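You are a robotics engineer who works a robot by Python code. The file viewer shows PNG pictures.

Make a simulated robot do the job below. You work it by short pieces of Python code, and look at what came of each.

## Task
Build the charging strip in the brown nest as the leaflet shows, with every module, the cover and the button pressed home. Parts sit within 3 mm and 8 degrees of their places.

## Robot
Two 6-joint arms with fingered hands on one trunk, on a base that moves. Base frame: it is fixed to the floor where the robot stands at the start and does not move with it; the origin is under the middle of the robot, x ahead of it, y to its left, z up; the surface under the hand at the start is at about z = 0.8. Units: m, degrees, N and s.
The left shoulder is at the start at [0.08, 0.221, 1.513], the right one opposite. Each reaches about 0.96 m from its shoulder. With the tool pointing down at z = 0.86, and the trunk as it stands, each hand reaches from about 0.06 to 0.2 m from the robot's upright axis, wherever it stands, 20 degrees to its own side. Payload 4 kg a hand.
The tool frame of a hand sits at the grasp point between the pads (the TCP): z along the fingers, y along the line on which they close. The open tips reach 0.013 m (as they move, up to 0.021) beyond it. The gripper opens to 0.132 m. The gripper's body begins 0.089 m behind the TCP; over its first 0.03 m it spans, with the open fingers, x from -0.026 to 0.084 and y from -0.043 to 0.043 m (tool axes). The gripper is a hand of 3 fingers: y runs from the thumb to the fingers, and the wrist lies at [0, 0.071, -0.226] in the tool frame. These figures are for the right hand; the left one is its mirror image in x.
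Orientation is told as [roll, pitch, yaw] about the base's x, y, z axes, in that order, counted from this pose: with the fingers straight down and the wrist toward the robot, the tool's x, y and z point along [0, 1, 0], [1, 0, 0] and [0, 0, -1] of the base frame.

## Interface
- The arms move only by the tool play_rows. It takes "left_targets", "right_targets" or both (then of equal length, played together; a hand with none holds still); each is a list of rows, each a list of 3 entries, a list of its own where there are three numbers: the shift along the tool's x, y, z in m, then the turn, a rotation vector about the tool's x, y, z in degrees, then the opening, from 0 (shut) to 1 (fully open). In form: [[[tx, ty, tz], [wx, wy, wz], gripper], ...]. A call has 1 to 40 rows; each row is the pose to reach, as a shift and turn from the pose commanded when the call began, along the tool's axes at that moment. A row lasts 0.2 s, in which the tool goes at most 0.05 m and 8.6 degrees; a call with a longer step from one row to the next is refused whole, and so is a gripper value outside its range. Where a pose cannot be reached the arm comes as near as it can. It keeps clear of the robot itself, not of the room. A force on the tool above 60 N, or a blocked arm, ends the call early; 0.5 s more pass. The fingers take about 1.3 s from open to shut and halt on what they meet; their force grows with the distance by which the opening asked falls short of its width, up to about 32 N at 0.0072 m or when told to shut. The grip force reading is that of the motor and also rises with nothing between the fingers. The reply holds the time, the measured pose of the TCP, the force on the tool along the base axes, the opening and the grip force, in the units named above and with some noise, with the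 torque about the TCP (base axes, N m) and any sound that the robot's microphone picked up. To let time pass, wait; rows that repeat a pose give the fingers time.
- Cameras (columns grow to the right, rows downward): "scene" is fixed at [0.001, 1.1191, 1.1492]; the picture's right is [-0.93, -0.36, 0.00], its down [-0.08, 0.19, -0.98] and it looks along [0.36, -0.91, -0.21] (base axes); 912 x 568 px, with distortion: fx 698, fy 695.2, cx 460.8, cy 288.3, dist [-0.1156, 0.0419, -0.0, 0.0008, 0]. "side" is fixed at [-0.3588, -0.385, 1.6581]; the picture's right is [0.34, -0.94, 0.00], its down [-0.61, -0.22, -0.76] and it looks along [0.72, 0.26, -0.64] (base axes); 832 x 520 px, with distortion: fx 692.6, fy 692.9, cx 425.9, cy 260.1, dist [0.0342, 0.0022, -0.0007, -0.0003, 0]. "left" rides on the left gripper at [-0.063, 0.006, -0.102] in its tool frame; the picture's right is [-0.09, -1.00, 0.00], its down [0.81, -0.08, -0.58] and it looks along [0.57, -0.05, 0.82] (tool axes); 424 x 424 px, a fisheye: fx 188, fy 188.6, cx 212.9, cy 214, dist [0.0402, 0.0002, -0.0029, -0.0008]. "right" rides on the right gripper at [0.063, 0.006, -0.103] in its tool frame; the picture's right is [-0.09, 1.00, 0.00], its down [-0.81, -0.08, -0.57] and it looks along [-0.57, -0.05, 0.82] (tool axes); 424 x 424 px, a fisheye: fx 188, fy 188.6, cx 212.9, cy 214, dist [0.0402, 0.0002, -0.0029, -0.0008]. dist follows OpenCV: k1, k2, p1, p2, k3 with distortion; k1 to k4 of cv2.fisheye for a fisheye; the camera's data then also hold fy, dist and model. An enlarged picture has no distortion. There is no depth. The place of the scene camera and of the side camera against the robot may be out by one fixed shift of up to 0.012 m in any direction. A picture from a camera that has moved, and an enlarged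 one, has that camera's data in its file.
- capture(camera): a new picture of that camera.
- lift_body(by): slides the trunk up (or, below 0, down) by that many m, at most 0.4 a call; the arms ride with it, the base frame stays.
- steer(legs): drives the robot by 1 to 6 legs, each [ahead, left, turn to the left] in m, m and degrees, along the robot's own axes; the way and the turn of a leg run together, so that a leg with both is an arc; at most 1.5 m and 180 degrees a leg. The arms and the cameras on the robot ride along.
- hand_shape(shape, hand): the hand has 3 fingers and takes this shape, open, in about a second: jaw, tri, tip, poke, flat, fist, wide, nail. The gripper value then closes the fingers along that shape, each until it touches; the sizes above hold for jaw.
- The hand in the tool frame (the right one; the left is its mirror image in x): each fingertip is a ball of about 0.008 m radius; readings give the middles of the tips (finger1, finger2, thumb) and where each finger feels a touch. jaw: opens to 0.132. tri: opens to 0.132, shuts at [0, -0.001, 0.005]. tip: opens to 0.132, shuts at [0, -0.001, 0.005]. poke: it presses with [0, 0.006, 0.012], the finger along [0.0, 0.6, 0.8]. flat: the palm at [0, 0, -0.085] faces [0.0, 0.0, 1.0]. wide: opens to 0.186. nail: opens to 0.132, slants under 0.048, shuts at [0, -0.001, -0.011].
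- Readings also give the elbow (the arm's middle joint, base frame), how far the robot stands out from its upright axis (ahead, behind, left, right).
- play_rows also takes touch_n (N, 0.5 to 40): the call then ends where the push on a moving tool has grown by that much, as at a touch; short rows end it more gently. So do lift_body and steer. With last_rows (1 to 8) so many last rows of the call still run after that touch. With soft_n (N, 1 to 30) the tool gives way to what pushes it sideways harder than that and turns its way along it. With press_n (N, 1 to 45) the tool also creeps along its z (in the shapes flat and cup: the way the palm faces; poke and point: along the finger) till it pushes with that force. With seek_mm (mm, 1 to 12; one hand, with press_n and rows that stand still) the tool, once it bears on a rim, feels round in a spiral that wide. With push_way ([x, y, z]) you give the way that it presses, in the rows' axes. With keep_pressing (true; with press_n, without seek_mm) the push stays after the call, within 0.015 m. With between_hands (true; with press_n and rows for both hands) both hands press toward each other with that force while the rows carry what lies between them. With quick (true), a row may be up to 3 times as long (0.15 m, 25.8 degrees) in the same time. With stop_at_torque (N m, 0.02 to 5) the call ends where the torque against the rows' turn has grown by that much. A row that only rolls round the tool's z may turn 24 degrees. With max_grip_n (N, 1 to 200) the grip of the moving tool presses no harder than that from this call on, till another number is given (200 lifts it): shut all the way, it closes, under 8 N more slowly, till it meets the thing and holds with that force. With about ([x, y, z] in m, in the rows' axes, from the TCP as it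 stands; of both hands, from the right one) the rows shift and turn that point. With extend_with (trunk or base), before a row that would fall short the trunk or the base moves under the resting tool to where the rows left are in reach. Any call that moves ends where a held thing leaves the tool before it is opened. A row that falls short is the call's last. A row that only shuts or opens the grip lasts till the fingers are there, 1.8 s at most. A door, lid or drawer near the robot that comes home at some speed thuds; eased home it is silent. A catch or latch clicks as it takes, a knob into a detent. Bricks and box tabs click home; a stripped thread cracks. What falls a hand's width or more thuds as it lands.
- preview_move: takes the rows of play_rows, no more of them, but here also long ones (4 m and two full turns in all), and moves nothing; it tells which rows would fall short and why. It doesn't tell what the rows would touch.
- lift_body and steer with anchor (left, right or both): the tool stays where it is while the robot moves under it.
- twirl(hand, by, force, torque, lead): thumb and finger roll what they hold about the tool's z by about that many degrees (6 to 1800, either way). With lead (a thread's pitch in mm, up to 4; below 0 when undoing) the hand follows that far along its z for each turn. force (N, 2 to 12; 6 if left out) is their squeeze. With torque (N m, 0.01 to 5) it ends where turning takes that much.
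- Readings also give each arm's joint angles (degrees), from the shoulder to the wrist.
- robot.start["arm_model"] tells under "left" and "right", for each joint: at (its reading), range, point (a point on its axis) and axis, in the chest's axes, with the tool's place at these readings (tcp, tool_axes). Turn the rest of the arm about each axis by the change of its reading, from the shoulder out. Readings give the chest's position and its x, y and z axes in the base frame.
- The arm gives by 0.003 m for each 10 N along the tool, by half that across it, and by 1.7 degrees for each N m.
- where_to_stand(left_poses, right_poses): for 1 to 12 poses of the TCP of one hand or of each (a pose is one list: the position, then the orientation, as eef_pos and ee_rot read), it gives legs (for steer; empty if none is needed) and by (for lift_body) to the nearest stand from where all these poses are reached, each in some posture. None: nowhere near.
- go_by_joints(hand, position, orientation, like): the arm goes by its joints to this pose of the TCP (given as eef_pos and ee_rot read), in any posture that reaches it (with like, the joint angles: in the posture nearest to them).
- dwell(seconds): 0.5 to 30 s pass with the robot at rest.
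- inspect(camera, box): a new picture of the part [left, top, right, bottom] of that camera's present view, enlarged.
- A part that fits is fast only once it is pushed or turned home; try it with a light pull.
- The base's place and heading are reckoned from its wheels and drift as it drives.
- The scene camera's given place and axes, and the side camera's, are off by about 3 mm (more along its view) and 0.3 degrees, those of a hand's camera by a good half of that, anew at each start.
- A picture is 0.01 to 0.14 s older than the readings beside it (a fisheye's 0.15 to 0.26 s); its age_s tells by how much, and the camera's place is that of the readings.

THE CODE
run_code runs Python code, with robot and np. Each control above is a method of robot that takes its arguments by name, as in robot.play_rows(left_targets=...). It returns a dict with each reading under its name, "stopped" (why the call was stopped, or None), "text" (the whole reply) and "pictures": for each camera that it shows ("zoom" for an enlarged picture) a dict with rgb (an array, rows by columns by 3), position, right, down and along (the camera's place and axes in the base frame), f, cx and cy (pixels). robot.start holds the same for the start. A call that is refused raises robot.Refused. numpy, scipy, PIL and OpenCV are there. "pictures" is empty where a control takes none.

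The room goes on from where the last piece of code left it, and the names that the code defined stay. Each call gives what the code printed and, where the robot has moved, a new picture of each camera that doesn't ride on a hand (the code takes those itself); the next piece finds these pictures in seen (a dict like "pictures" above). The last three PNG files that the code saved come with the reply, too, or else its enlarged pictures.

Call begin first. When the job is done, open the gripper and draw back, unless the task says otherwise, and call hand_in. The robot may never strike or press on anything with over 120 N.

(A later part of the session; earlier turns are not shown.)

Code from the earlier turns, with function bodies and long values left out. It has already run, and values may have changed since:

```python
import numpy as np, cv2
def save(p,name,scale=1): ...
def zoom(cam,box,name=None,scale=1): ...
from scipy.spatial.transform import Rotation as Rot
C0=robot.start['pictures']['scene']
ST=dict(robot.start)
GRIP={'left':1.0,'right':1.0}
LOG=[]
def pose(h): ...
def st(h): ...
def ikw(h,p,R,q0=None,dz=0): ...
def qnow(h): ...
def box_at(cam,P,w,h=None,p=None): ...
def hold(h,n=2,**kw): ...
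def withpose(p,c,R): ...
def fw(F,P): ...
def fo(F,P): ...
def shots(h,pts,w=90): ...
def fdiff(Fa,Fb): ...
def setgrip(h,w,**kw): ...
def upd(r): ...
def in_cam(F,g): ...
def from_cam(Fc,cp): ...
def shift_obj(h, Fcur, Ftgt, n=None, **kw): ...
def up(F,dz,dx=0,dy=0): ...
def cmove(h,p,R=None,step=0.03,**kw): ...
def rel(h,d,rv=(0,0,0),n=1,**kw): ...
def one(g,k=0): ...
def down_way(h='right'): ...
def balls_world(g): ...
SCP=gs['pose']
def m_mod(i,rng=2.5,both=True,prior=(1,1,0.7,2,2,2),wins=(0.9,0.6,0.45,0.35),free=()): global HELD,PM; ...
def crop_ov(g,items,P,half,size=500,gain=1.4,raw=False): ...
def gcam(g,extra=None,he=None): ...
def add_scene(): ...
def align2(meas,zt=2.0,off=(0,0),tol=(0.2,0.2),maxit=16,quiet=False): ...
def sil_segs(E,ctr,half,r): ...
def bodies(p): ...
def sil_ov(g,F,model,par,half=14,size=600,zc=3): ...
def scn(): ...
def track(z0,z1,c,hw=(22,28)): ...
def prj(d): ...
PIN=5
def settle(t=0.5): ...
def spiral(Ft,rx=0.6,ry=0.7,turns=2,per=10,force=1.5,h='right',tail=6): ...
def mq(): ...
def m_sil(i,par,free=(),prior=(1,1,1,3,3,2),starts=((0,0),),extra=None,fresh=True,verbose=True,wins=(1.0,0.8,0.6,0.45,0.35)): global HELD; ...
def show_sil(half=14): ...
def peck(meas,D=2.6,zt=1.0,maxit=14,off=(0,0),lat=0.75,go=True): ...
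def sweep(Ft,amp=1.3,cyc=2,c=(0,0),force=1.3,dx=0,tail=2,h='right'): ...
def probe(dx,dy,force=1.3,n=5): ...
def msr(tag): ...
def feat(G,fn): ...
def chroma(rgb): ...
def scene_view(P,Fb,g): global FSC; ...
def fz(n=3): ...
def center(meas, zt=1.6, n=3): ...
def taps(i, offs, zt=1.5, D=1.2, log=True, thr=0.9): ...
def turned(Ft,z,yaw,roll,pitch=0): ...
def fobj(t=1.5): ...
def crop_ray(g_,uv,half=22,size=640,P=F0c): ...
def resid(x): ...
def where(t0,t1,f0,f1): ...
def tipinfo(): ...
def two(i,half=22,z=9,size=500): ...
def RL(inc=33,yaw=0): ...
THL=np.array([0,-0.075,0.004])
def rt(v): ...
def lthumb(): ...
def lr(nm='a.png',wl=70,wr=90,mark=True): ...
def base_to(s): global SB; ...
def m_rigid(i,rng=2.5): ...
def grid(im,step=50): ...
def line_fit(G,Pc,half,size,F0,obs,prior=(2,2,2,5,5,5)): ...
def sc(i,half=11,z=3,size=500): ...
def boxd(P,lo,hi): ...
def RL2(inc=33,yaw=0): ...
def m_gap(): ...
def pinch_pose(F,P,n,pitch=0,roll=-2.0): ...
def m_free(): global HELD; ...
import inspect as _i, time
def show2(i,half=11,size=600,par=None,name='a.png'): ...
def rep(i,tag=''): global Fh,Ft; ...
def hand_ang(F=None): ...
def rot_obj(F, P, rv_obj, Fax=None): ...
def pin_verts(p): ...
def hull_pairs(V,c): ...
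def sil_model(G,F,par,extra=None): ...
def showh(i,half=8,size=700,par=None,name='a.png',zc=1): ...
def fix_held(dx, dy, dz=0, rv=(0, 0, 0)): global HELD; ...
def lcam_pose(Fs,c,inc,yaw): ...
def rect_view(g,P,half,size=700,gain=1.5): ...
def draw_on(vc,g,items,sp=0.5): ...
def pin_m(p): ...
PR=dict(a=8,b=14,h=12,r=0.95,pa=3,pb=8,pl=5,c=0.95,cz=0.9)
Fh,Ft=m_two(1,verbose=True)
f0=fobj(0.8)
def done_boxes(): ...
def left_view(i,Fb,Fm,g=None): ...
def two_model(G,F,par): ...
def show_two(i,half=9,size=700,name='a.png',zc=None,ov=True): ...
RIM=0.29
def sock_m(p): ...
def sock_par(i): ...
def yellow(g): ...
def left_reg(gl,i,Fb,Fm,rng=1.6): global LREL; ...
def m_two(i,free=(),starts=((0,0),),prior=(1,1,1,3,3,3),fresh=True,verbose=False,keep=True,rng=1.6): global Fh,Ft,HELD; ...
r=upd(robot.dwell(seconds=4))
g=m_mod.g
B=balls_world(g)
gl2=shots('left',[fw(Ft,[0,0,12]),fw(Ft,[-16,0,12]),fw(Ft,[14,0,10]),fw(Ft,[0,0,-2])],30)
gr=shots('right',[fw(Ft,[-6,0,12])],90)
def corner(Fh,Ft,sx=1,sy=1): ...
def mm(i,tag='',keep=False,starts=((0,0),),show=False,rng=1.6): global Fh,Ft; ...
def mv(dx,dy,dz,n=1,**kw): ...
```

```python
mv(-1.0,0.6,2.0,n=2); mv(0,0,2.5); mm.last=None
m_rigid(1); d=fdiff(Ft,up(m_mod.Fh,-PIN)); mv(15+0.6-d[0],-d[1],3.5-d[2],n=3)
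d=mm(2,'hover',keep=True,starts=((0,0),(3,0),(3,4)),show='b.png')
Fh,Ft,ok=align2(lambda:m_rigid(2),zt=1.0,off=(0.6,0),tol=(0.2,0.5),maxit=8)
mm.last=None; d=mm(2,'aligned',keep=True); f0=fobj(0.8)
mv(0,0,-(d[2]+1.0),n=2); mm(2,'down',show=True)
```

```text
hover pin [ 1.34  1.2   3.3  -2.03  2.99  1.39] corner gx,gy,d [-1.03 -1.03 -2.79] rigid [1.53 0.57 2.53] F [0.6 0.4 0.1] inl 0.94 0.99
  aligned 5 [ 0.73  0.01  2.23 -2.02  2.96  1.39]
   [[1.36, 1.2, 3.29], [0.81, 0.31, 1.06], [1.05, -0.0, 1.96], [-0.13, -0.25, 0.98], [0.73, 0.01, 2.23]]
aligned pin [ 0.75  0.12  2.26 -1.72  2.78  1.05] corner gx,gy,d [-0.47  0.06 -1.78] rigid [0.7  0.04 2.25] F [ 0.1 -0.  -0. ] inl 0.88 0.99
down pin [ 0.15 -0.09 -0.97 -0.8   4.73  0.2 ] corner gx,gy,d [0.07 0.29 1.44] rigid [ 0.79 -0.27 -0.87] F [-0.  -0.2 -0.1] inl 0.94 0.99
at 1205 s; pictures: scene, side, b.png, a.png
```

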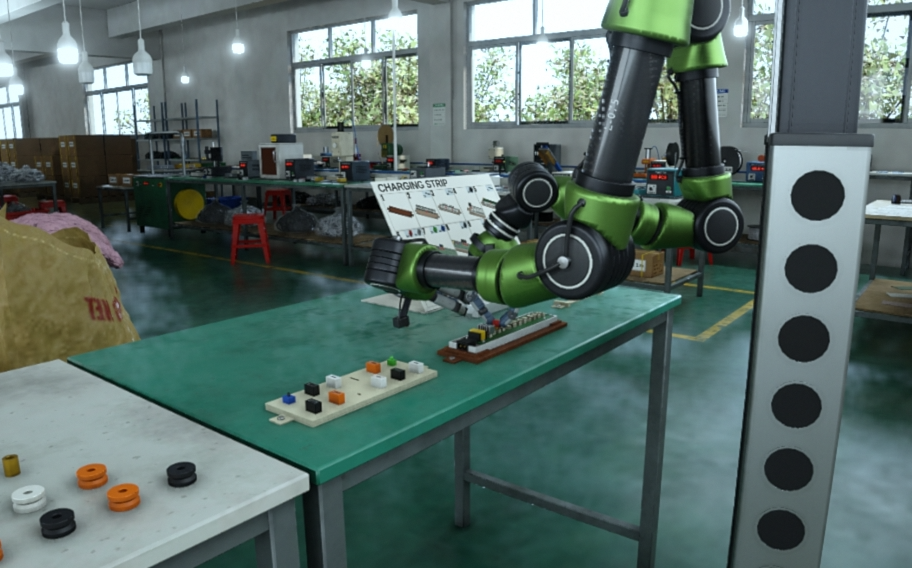

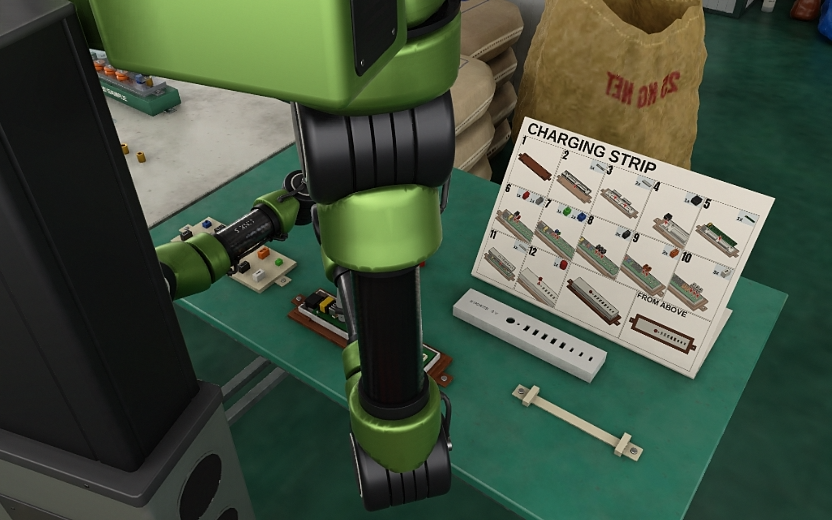

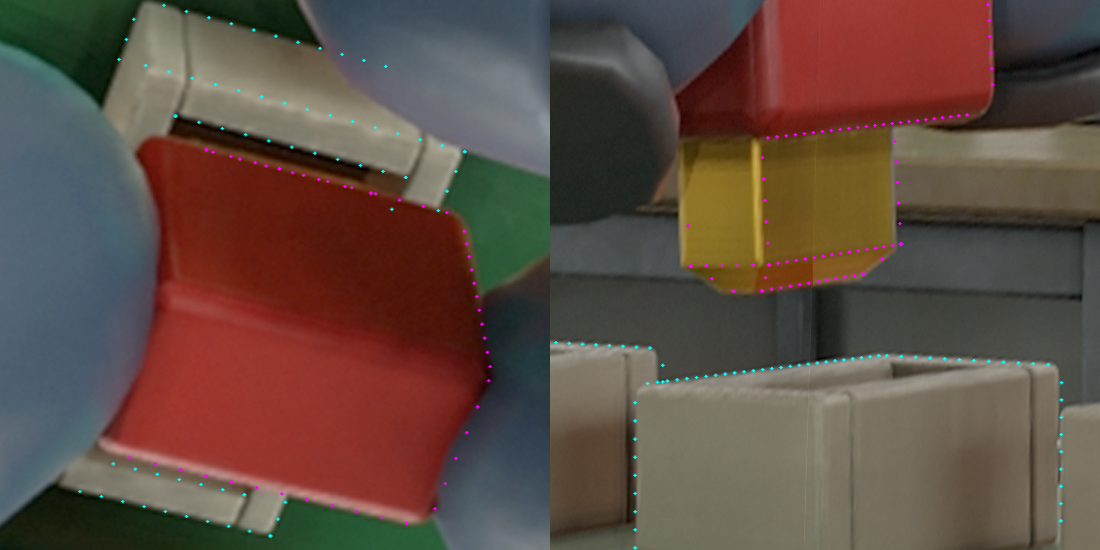

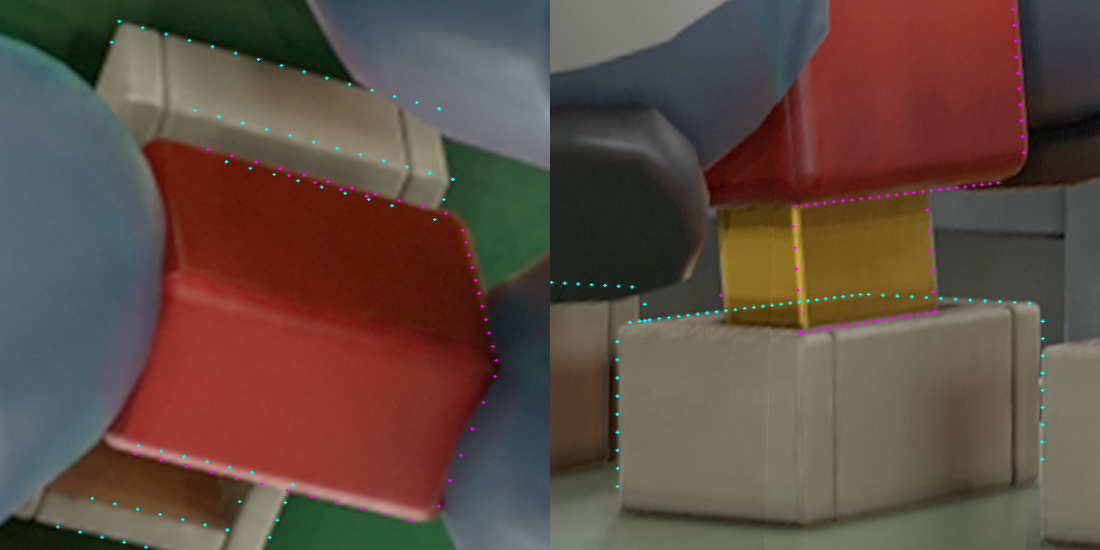

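```python
print(fo(Ft,balls_world(m_mod.g)[[0,24,48],:3]).round(1),hand_ang())
gl2=shots('left',[fw(Ft,[0,0,4]),fw(Ft,[18,0,4]),fw(Ft,[36,0,4]),fw(Ft,[-16,0,4])],30); gl2['pose']=m_mod.G[1]['pose']
im1=rect_view(gl2,fw(Ft,[10,0,4]),24,1000)['rgb'][250:750]
z=zoom('scene',box_at('scene',fw(Ft,[8,0,5]),152,p=withpose(C0,*SCP)))
save(np.vstack([im1,cv2.resize((255*(z['rgb'][184:384,256:656]/255)**0.65).astype('uint8'),(1000,500),interpolation=cv2.INTER_CUBIC)]),'a.png')
print([l['text'] for l in LOG if 'snap' in l.get('text','')][-1][:1500])
```

```text
[[ 21.5  -4.1   9.1]
 [  0.6 -16.   10.6]
 [  0.7  12.1   9.2]] [-4.9  1.2]
time_s: 641.1
left_eef_pos: [0.0728, 0.8933, 1.2182]
left_ee_rot: [86.2, -10.6, -20.6]
left_force: [-0.3, 1.3, -0.1]
left_mean force: [0.0, -0.15, -0.38]
left_moment: [-0.01, 0.01, 0.0]
left_opening: 0.132
left_grasp_force: 0.1
left_shape: jaw
left_fingertips: [[-0.0118, 0.0751, 0.004], [0.0121, 0.0741, 0.0052], [-0.0003, -0.075, 0.0048]]
left_joint angles: [100.9, 4.9, 0.0, 135.6, -8.7, -60.6, -78.6]
left_elbow: [0.102, 0.4158, 1.0087]
right_eef_pos: [0.38, 0.0334, 0.8388]
right_ee_rot: [-3.1, -2.3, -177.9]
right_force: [-0.3, 0.1, 0.0]
right_mean force: [0.23, 0.46, 0.93]
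right_moment: [-0.01, -0.03, 0.01]
right_opening: 0.033
right_grasp_force: 0.2
right_shape: jaw
right_fingertips: [[0.012, 0.0238, 0.0049], [-0.0118, 0.0245, 0.0062], [-0.0002, -0.0264, 0.0044]]
right_joint angles: [-28.7, -22.4, 0.0, 127.2, -14.5, -69.8, -151.6]
right_elbow: [0.0196, -0.1475, 1.0159]
right joints allow a turn about the tool's z of: [70.0, -10.0]
trunk travel left (down, up): [-0.632, 0.208]
robot x, y, heading: [0.0362, 0.1261, 0.1]
stands out: [0.414, 0.29, 0.807, 0.343]
chest position: [0.0354, 0.1291, 1.3771]
chest axes: [[1.0, -0.0006, -0.0004], [0.0006, 1.0, -0.0008], [0.0004, 0.0008, 1.0]]
heard: snap
at 1205 s; pictures: a.png
```

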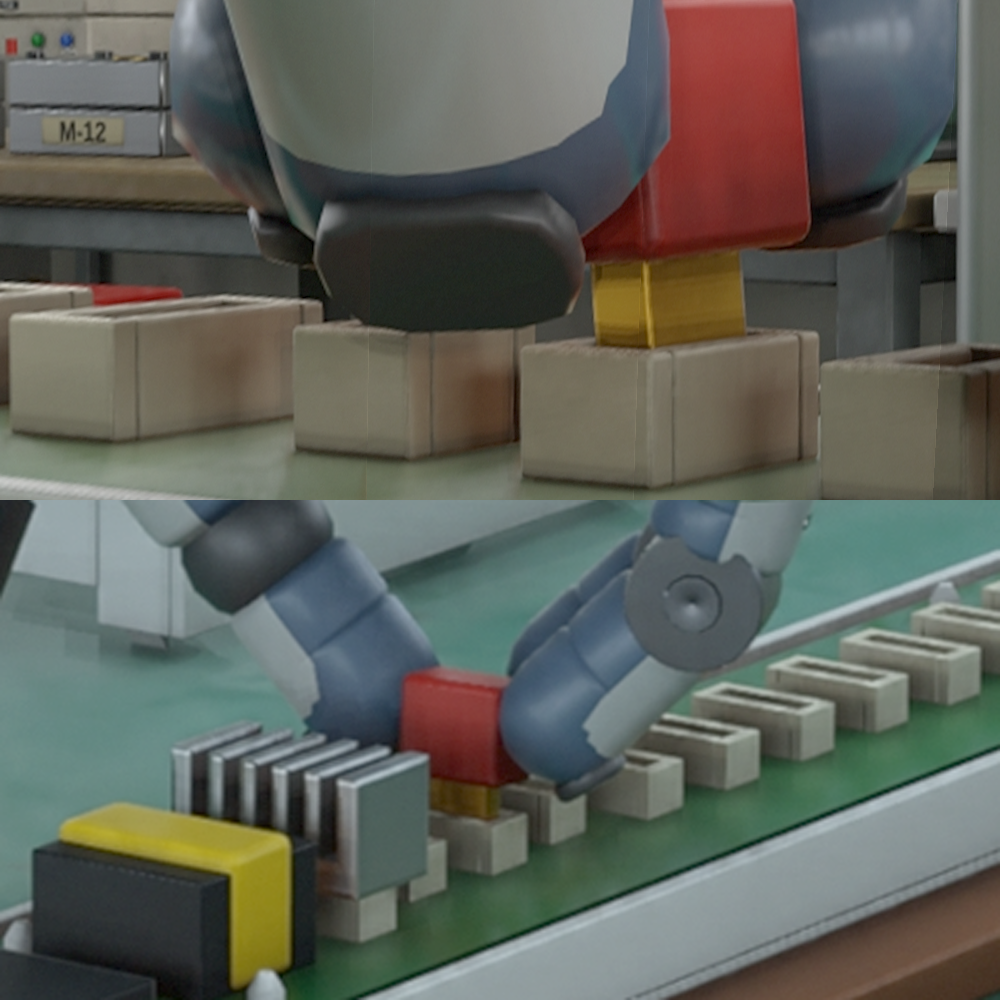

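```python
mv(0,0,3.5,n=2)
Fh,Ft,ok=align2(lambda:m_rigid(2),zt=1.0,off=(0.0,1.75),tol=(0.4,0.2),maxit=8)
mm.last=None; d=mm(2,'aligned',keep=True); f0=fobj(0.8)
mv(0,0,-(d[2]+1.2),n=2); mm(2,'down',show=True)
```

```text
aligned 8 [ 0.05  1.61  1.61 -1.72  2.82  1.01]
   [[1.37, -0.16, 2.04], [-0.05, 1.99, 0.87], [-0.44, 2.23, 1.77], [-0.09, 1.02, 1.25], [0.3, 2.08, 0.26], [-0.55, 2.37, 1.71], [0.25, 1.33, 0.65], [0.05, 1.61, 1.61]]
aligned pin [ 0.3   1.6   1.49 -1.58  1.25  0.41] corner gx,gy,d [-0.07 -1.41 -1.06] rigid [0.02 1.66 1.6 ] F [-0.3 -0.2 -0.2] inl 0.91 0.99
down pin [ 2.47  1.96 -1.26 -0.11 -4.35  0.21] corner gx,gy,d [-2.25 -1.77  1.44] rigid [ 0.54  1.2  -1.39] F [-0.2 -0.1 -0.4] inl 0.92 0.95
at 1222 s; pictures: scene, side, a.png
```

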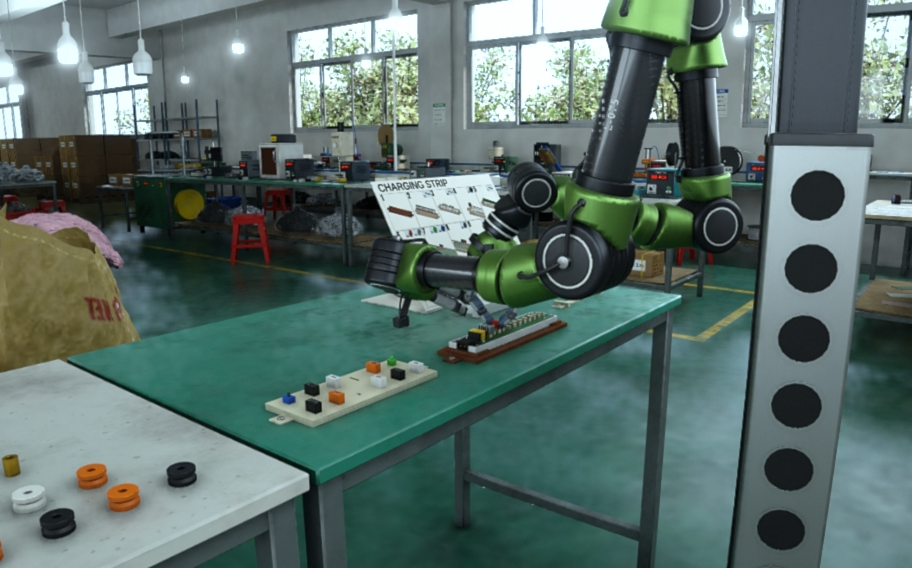

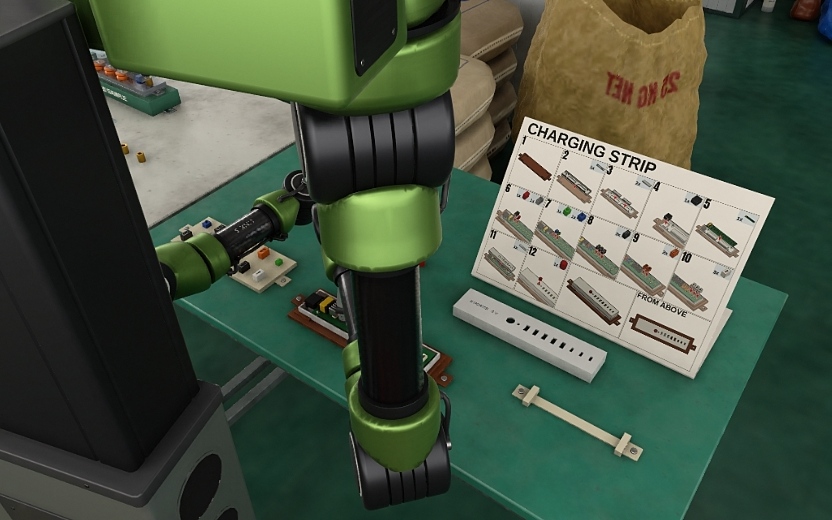

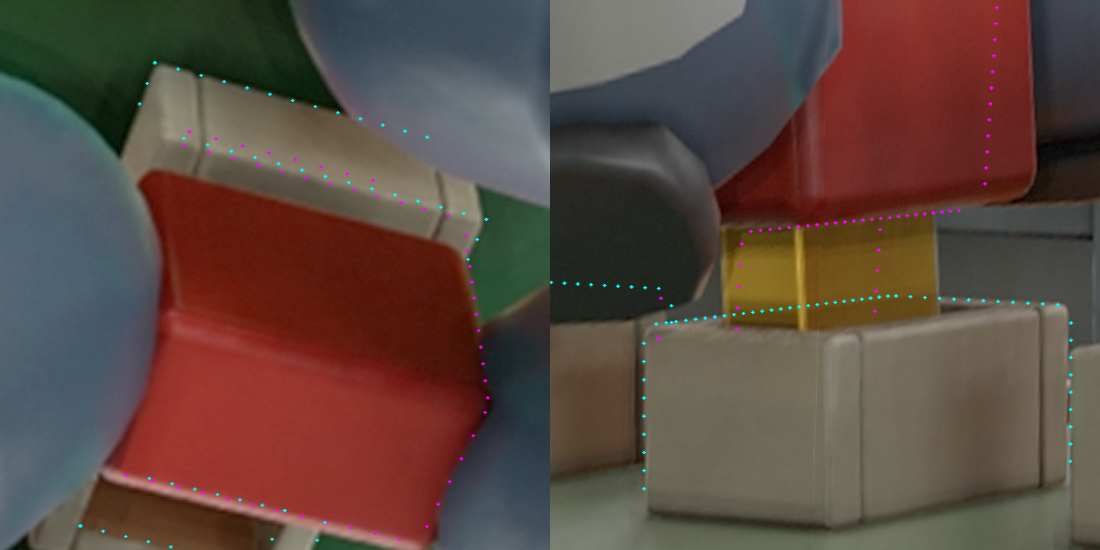

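```python
mv(0,-1,5,n=2); mm.last=None
Fh,Ft=m_rigid(1); F1=up(Ft,3.5,0.5); shift_obj('right',Fh,F1,n=4,touch_n=3)
mm.last=None; d=mm(1,'hover',keep=True)
Fh,Ft,ok=align2(lambda:m_rigid(1),zt=1.1,off=(0.1,0),tol=(0.25,0.25),maxit=10)
mm.last=None; d=mm(1,'aligned',keep=True); f0=fobj(0.8)
mv(-d[0],-d[1],-(d[2]+0.9),n=2); mm(1,'down',show='b.png'); print(hand_ang()); tipinfo()
hold('right',6,press_n=3.5,push_way=down_way()); mm(1,'3.5N',show=True); tipinfo()
```

```text
hover pin [-0.28 -0.22  3.84 -0.51  1.87  0.69] corner gx,gy,d [ 0.53  0.4  -3.47] rigid [ 0.01 -0.26  3.68] F [ 0.2 -0.1 -0.5] inl 0.92 0.93
  aligned 2 [ 0.23 -0.13  1.24 -0.55  1.9   0.71]
   [[-0.27, -0.23, 3.8], [0.23, -0.13, 1.24]]
aligned pin [-0.12 -0.26  1.49 -1.17  3.09  0.93] corner gx,gy,d [ 0.39  0.44 -1.04] rigid [ 0.22 -0.14  1.24] F [-0.1 -0.4  0.6] inl 0.82 0.94
down pin [0.78 0.43 0.25 1.41 3.17 0.04] corner gx,gy,d [-0.57 -0.23  0.03] rigid [ 0.33 -0.1  -0.27] F [0.6 0.3 1.9] inl 0.89 0.91
[-3.6  0.2]
   op 0.0105 gf 3.6 [[12.1, 10.7, 4.4], [-12.0, 12.7, 4.8], [0.9, -12.8, 2.7]] [None, [-0.0088, 0.0066, 0.0057], [-0.0031, -0.0056, 0.004]] [0.07, -0.36, 2.69]
3.5N pin [ 2.1   0.04 -0.32 -1.6   1.55  0.85] corner gx,gy,d [-1.84  0.14  0.76] rigid [-0.02  0.16 -1.52] F [0.4 0.5 1.7] inl 0.85 0.89
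   op 0.0105 gf 3.4 [[12.1, 10.7, 4.4], [-12.0, 12.7, 4.8], [0.9, -12.8, 2.7]] [None, [-0.009, 0.0068, 0.0044], [-0.0031, -0.0063, 0.0041]] [0.31, -0.24, 2.51]
at 1237 s; pictures: scene, side, b.png, a.png
```

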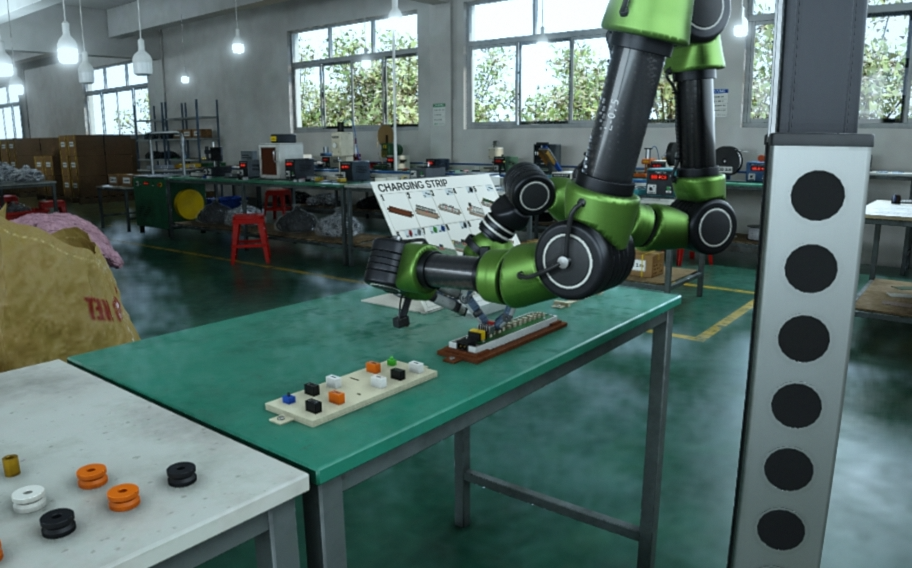

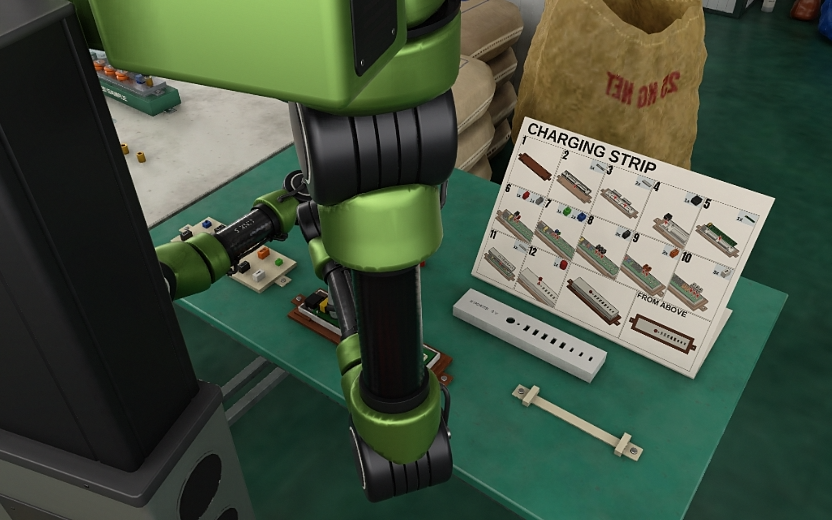

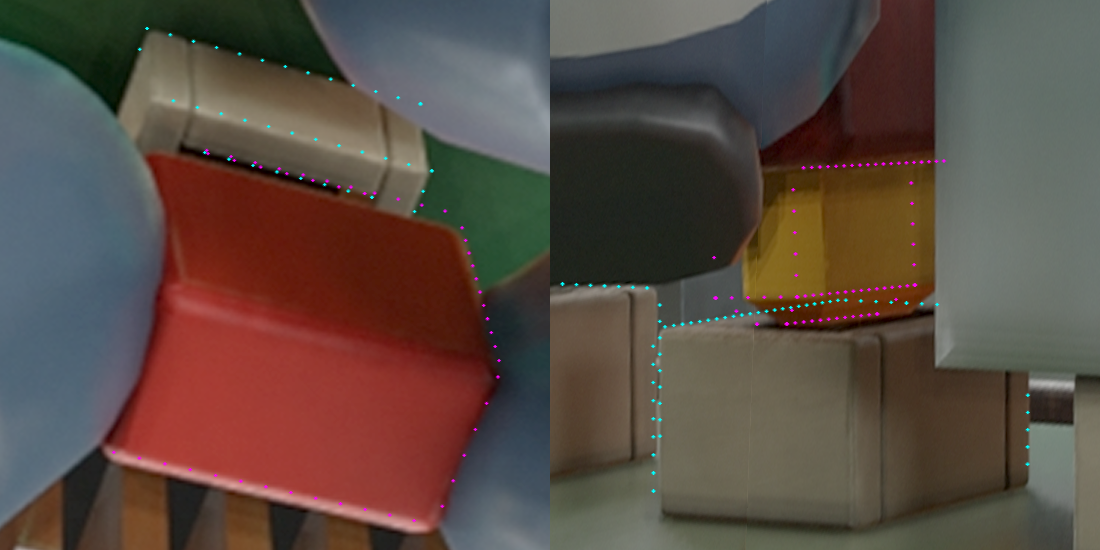

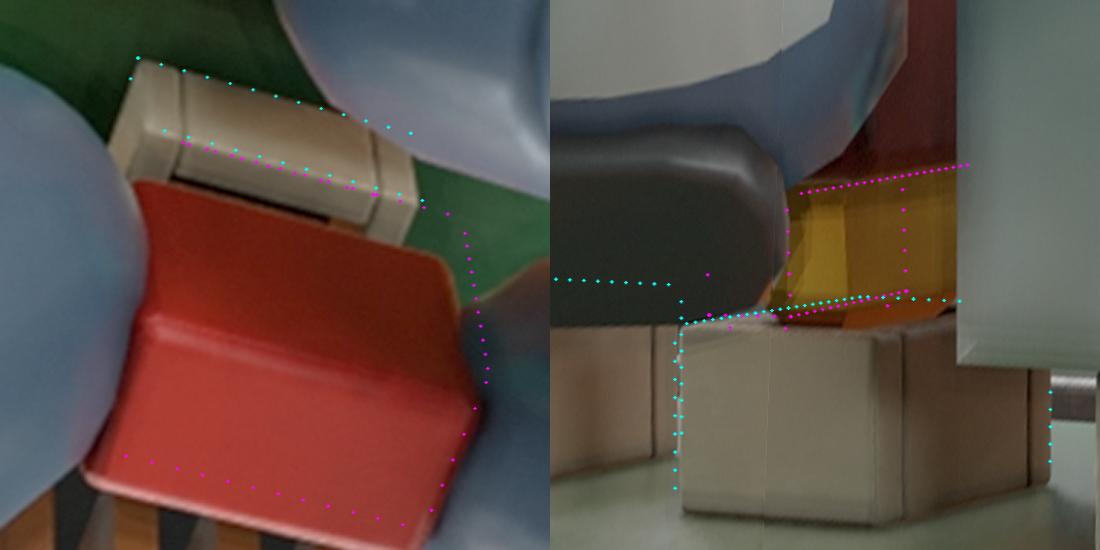

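```python
def peek(i,tag='',name='a.png',size=550,half=9):
    global Fh,Ft
    Fh,Ft=m_rigid(i); gl=left_view(i,m_mod.Fb,m_mod.Fh); m_mod.G=[one(m_mod.g),gl]
    print(tag,'rigid',fdiff(Ft,Fh).round(2),'F',fobj(0.8),'op',ST['right_opening'],'gf',ST['right_grasp_force'])
    save(np.hstack([crop_ov(m_mod.G[0],[],fw(Ft,[0,0,5]),half+4,size,raw=True),rect_view(gl,fw(Ft,[0,0,1.5]),half,size)['rgb']]),name)
def heard(n0): return [l['text'].split('heard:')[1].strip() for l in LOG[n0:] if 'heard:' in l.get('text','')]
n0=len(LOG); hold('right',7,press_n=5,push_way=down_way()); peek(1,'5N'); print(heard(n0))
```

```text
5N rigid [ 0.08  0.14 -4.07 -1.12  3.09  0.91] F [ 1.07 -0.29  3.86] op 0.0104 gf 2.8
[]
at 1240 s; pictures: scene, side, a.png
```

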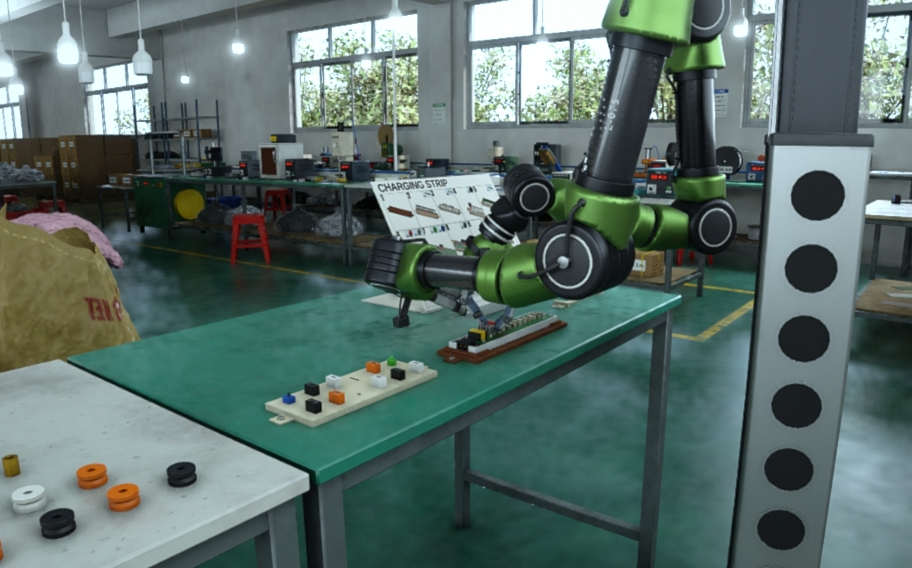

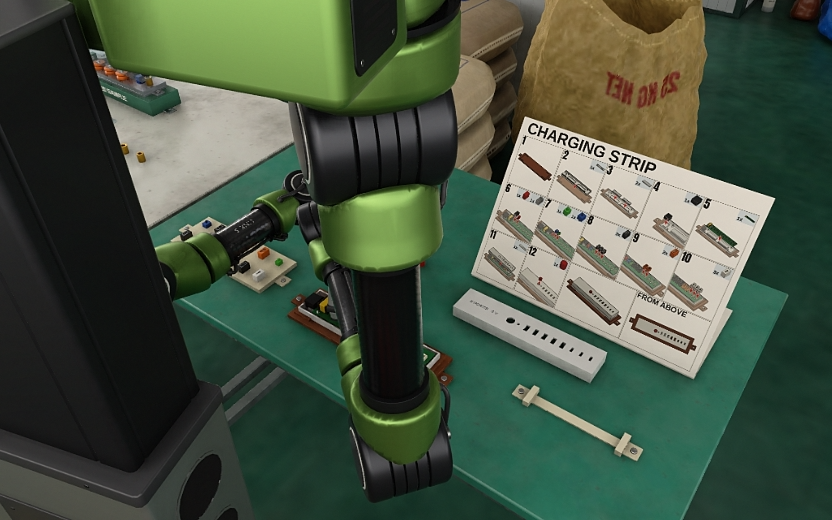

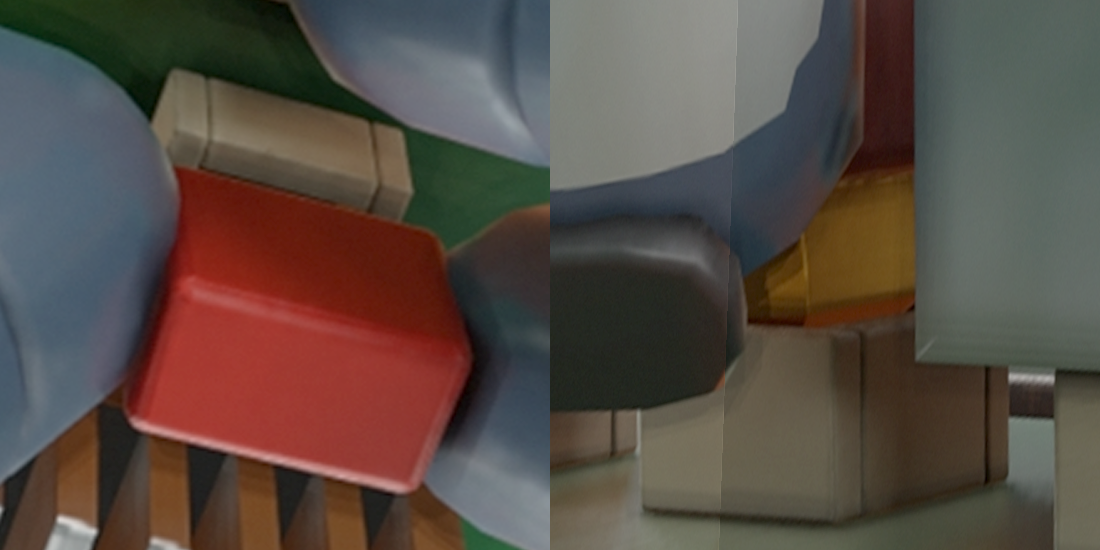

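```python
k=[j for j,l in enumerate(LOG) if 'snap' in l.get('text','')]; print(k,[LOG[j]['time_s'] for j in k])
for l in LOG[k[-1]-9:k[-1]+10]: print(l['time_s'],np.round(np.array(l['right_eef_pos'])*1e3,1),l['right_force'],l.get('right_mean force'),l['right_opening'],l['right_grasp_force'],l['stopped'])
tipinfo(); print(fo(Ft,balls_world(m_mod.g)[[0,24,48],:3]).round(1))
gl2=shots('left',[fw(Ft,[0,0,4]),fw(Ft,[18,0,4]),fw(Ft,[0,0,16]),fw(Ft,[-16,0,4]),fw(Ft,[-16,0,14])],30); gl2['pose']=m_mod.G[1]['pose']
im1=rect_view(gl2,fw(Ft,[2,0,7]),24,1000)['rgb'][200:800]
z=zoom('scene',box_at('scene',fw(Ft,[8,0,5]),152,p=withpose(C0,*SCP)))
save(np.vstack([im1,cv2.resize((255*(z['rgb'][184:384,256:656]/255)**0.65).astype('uint8'),(1000,500),interpolation=cv2.INTER_CUBIC)]),'a.png')
```

```text
[455, 579] [479.6, 641.1]
632.9 [381.3  33.4 850.1] [0.1, 0.6, 0.1] [-0.06, -0.35, -0.15] 0.0202 4.5 None
633.6 [380.7  33.6 849.1] [-0.2, -1.2, 0.2] None 0.0202 5.0 None
634.1 [380.9  33.7 849.3] [0.3, 0.2, 0.0] [0.14, 0.19, -0.19] 0.0202 5.0 None
634.8 [380.   33.2 846.9] [-0.8, -0.6, -0.7] None 0.0202 5.0 None
635.3 [380.4  33.2 846.8] [0.3, -0.3, 0.2] [-0.21, 0.49, -0.23] 0.0202 4.9 None
636.1 [381.3  34.  849.4] [0.1, 0.1, -0.2] None 0.0202 5.1 None
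636.6 [381.3  34.  849.4] [-0.2, 0.5, 0.5] [0.18, 0.15, 0.04] 0.0202 4.6 None
639.2 [381.4  33.3 840.6] [0.5, 0.8, 2.5] [-0.09, -0.02, 0.55] 0.0202 4.8 None
639.7 [381.4  33.3 840.6] [0.5, 1.0, 2.2] [0.31, 0.35, 2.1] 0.0202 5.0 None
641.1 [380.   33.4 838.8] [-0.3, 0.1, 0.0] [0.23, 0.46, 0.93] 0.033 0.2 None
641.8 [380.   33.4 838.9] [0.2, -0.2, -0.6] [-0.09, 0.27, 0.1] 0.0334 0.1 None
643.0 [380.2  33.6 864.4] [-1.1, -0.5, 1.0] None 0.0334 0.1 None
643.9 [380.2  33.6 864.3] [-0.1, 0.2, 0.7] [-0.27, 0.02, 0.14] 0.08 0.0 None
644.6 [380.2  33.6 864.3] [0.6, -0.2, 0.8] [0.02, -0.25, 0.29] 0.0801 0.1 None
646.2 [332.5  53.4 863.5] [0.2, -0.5, 0.1] None 0.0801 0.2 None
647.9 [331.9  52.1 853.3] [0.2, 0.6, 2.0] None 0.0801 0.1 stopped in row 6 (right hand): the force on the tool changed by as much as was asked; the commanded pose now lies on the row's line, as far along as the tool got
649.3 [331.5  52.7 853.1] [-0.2, -0.8, 9.7] [-0.9, -0.94, 7.71] 0.0789 0.0 None
650.6 [331.9  53.7 851.3] [-2.8, -0.9, 22.2] [-1.95, -1.31, 16.62] 0.081 0.1 None
651.7 [333.4  54.5 874.6] [0.1, 0.3, -0.2] None 0.0797 0.0 None
   op 0.0104 gf 2.8 [[12.1, 10.7, 4.4], [-12.0, 12.7, 4.8], [0.9, -12.8, 2.7]] [[0.0099, 0.0084, 0.0129], [-0.0087, 0.0072, 0.0051], [-0.0023, -0.0064, 0.0046]] [-0.59, -0.96, 3.86]
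[[ 20.9  -4.    5.9]
 [ -0.1 -15.7   6.7]
 [  0.2  12.5   6. ]]
at 1240 s; pictures: a.png
```

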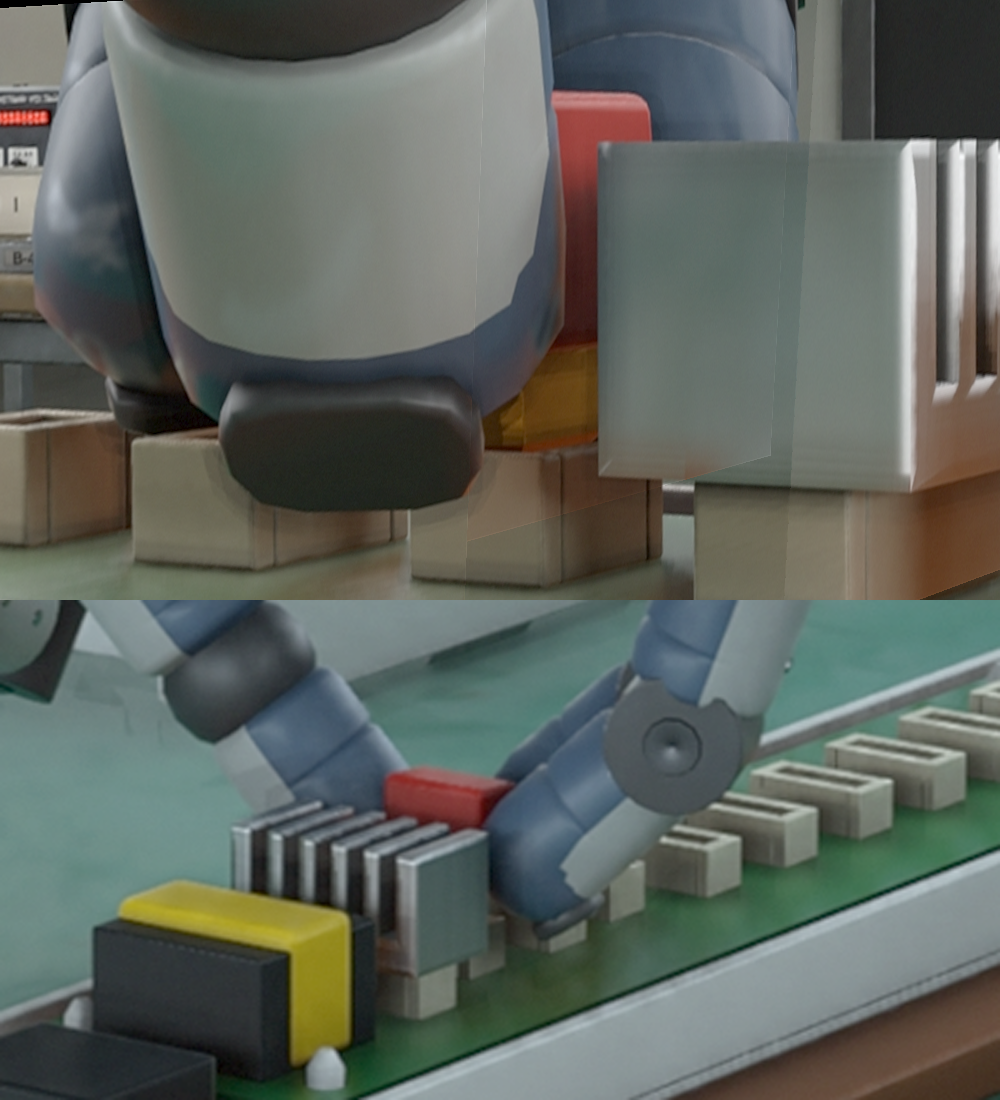

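```python
mv(0,0,1.3); print(fobj(0.8)); peek(1,'eased','b.png')
Fs=Ft; Rl=RL(33,0); PCAM=pose('left')
def lth(P): return fw(Fs,P)-Rl@np.array(THL)
rel('left',[0,0,0.03],n=2); cmove('left',fw(Fs,[-100,113,100]),Rl); setgrip('left',0.132)
cmove('left',lth([-110,0,100]),Rl); st('left')
r=cmove('left',lth([-45,0,50]),Rl,step=0.015,touch_n=3); print(r['stopped']); st('left'); st('right')
```

```text
[-0.19 -0.15  2.16]
eased rigid [ 0.36  0.19 -4.   -1.1   3.1   0.91] F [ 0.03 -0.13  1.87] op 0.0104 gf 3.6
left [0.3349 0.1514 0.9307] [57.1, 0.0, 163.8] F [0.0, -0.2, 0.2] M [0.0, 0.0, 0.01] op 0.132 gf 0.0 q [20.8, -21.4, 0.0, 125.1, -115.9, 88.3, -6.9] ch [0.0154, 0.0497, 1.3737]
  >> left hand out of reach, approached as far as the arm can: row 2 (row 2: the arm would meet the robot's body; short by 0.011 m and 0.0 degrees)
None
left [0.3305 0.1414 0.9211] [56.9, 0.0, 164.0] F [0.3, -0.2, 0.7] M [0.0, 0.03, 0.02] op 0.132 gf 0.1 q [18.4, -22.9, 0.0, 124.4, -116.4, 85.3, -7.7] ch [0.0153, 0.0497, 1.3737]
right [0.3738 0.0157 0.8403] [-1.6, -3.1, -171.6] F [-0.1, -0.9, 1.5] M [0.01, 0.03, -0.01] op 0.0098 gf 3.1 q [-37.8, -14.0, 0.0, 122.0, -16.6, -74.6, -150.6] ch [0.0153, 0.0497, 1.3737]
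at 1252 s; pictures: scene, side, b.png
```

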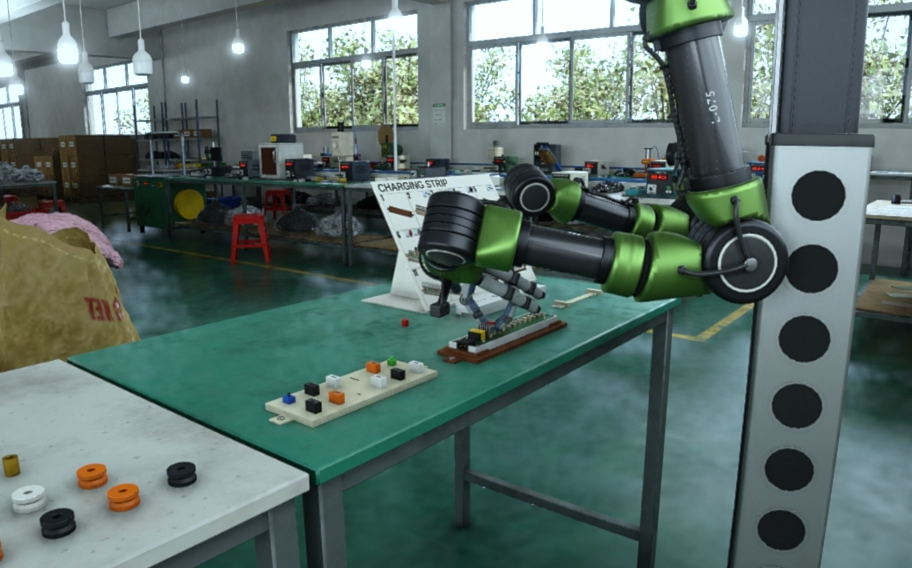

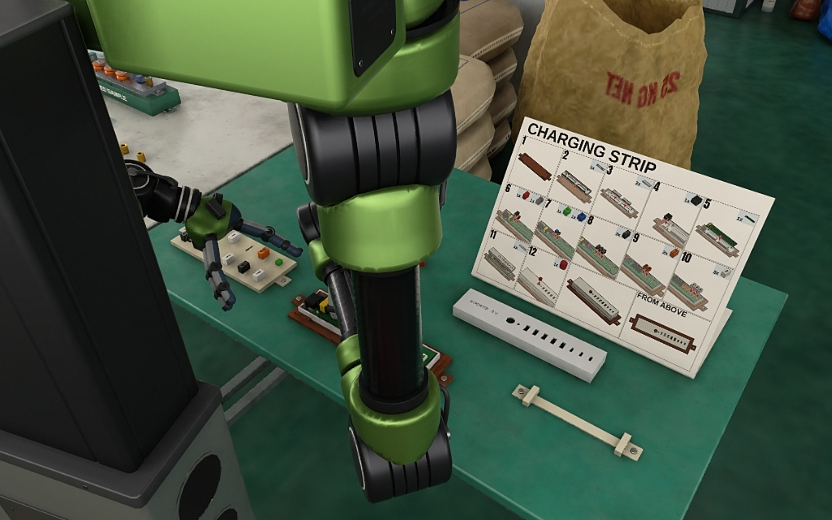

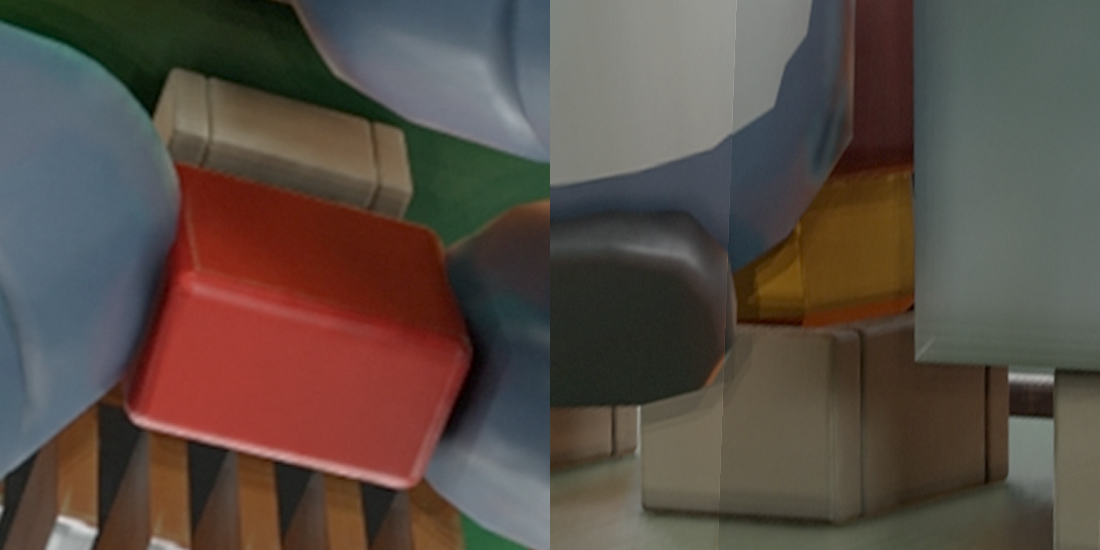

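```python
Fh,Ft=m_rigid(1); tipinfo(); print(fdiff(Ft,Fh).round(2),fobj(0.8))
def scn(P,w=400,h=200,k=2.5):
    z=zoom('scene',box_at('scene',P,152,p=withpose(C0,*SCP))); return cv2.resize((255*(z['rgb'][284-h//2:284+h//2,456-w//2:456+w//2]/255)**0.65).astype('uint8'),None,fx=k,fy=k,interpolation=cv2.INTER_CUBIC)
save(np.hstack([crop_ov(m_mod.G[0],[],fw(Ft,[0,0,5]),13,500,raw=True),scn(fw(Ft,[0,0,8]),300)]),'a.png')
def prev(h,p,R):
    p0,R0=pose(h); r=robot.preview_move(**{h+'_targets':[[[float(x) for x in R0.T@(p-p0)],[float(x) for x in Rot.from_matrix(R0.T@R).as_rotvec(degrees=True)],GRIP[h]]]}); return r['text'][:260].replace('\n',' | ')
for inc,yaw in((33,-15),(33,-25),(28,-25),(33,-35),(28,-35)):
    R=RL(inc,yaw); p=fw(Ft,[0,0,22])-R@np.array(THL); q,e=ikw('left',p,R,qnow('left')); print(inc,yaw,q.round(0),round(e,4),prev('left',p,R))
```

```text
op 0.0098 gf 3.4 [[12.1, 10.7, 4.4], [-12.4, 11.8, 5.4], [-0.2, -12.9, 3.9]] [None, [-0.0092, 0.0059, 0.0046], [-0.0033, -0.0067, 0.004]] [0.06, -0.28, 2.03]
[ 0.36 -0.02 -3.89 -1.08  3.11  0.89] [ 0.49 -0.21  2.02]
33 -15 [  -1.  -19.    0.  110. -116.   77.  -15.] 0.0 every row is in reach | left fingertips at the last pose, as now bent (base frame): [[0.248, 0.103, 0.839], [0.241, 0.092, 0.859], [0.373, 0.022, 0.851]]
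33 -25 [  -1.  -13.    0.  105. -115.   86.  -19.] 0.0 every row is in reach | left fingertips at the last pose, as now bent (base frame): [[0.264, 0.123, 0.839], [0.255, 0.114, 0.859], [0.373, 0.022, 0.851]]
28 -25 [   1.  -12.    0.  101. -111.   88.  -19.] 0.0 every row is in reach | left fingertips at the last pose, as now bent (base frame): [[0.263, 0.123, 0.839], [0.256, 0.114, 0.86], [0.373, 0.022, 0.851]]
33 -35 [  -2.   -7.    0.   99. -114.   95.  -22.] 0.0 every row is in reach | left fingertips at the last pose, as now bent (base frame): [[0.283, 0.141, 0.839], [0.273, 0.133, 0.859], [0.373, 0.022, 0.851]]
28 -35 [  -1.   -5.    0.   95. -111.   96.  -22.] 0.0 every row is in reach | left fingertips at the last pose, as now bent (base frame): [[0.283, 0.14, 0.839], [0.274, 0.133, 0.86], [0.373, 0.022, 0.851]]
at 1254 s; pictures: scene, side, a.png
```

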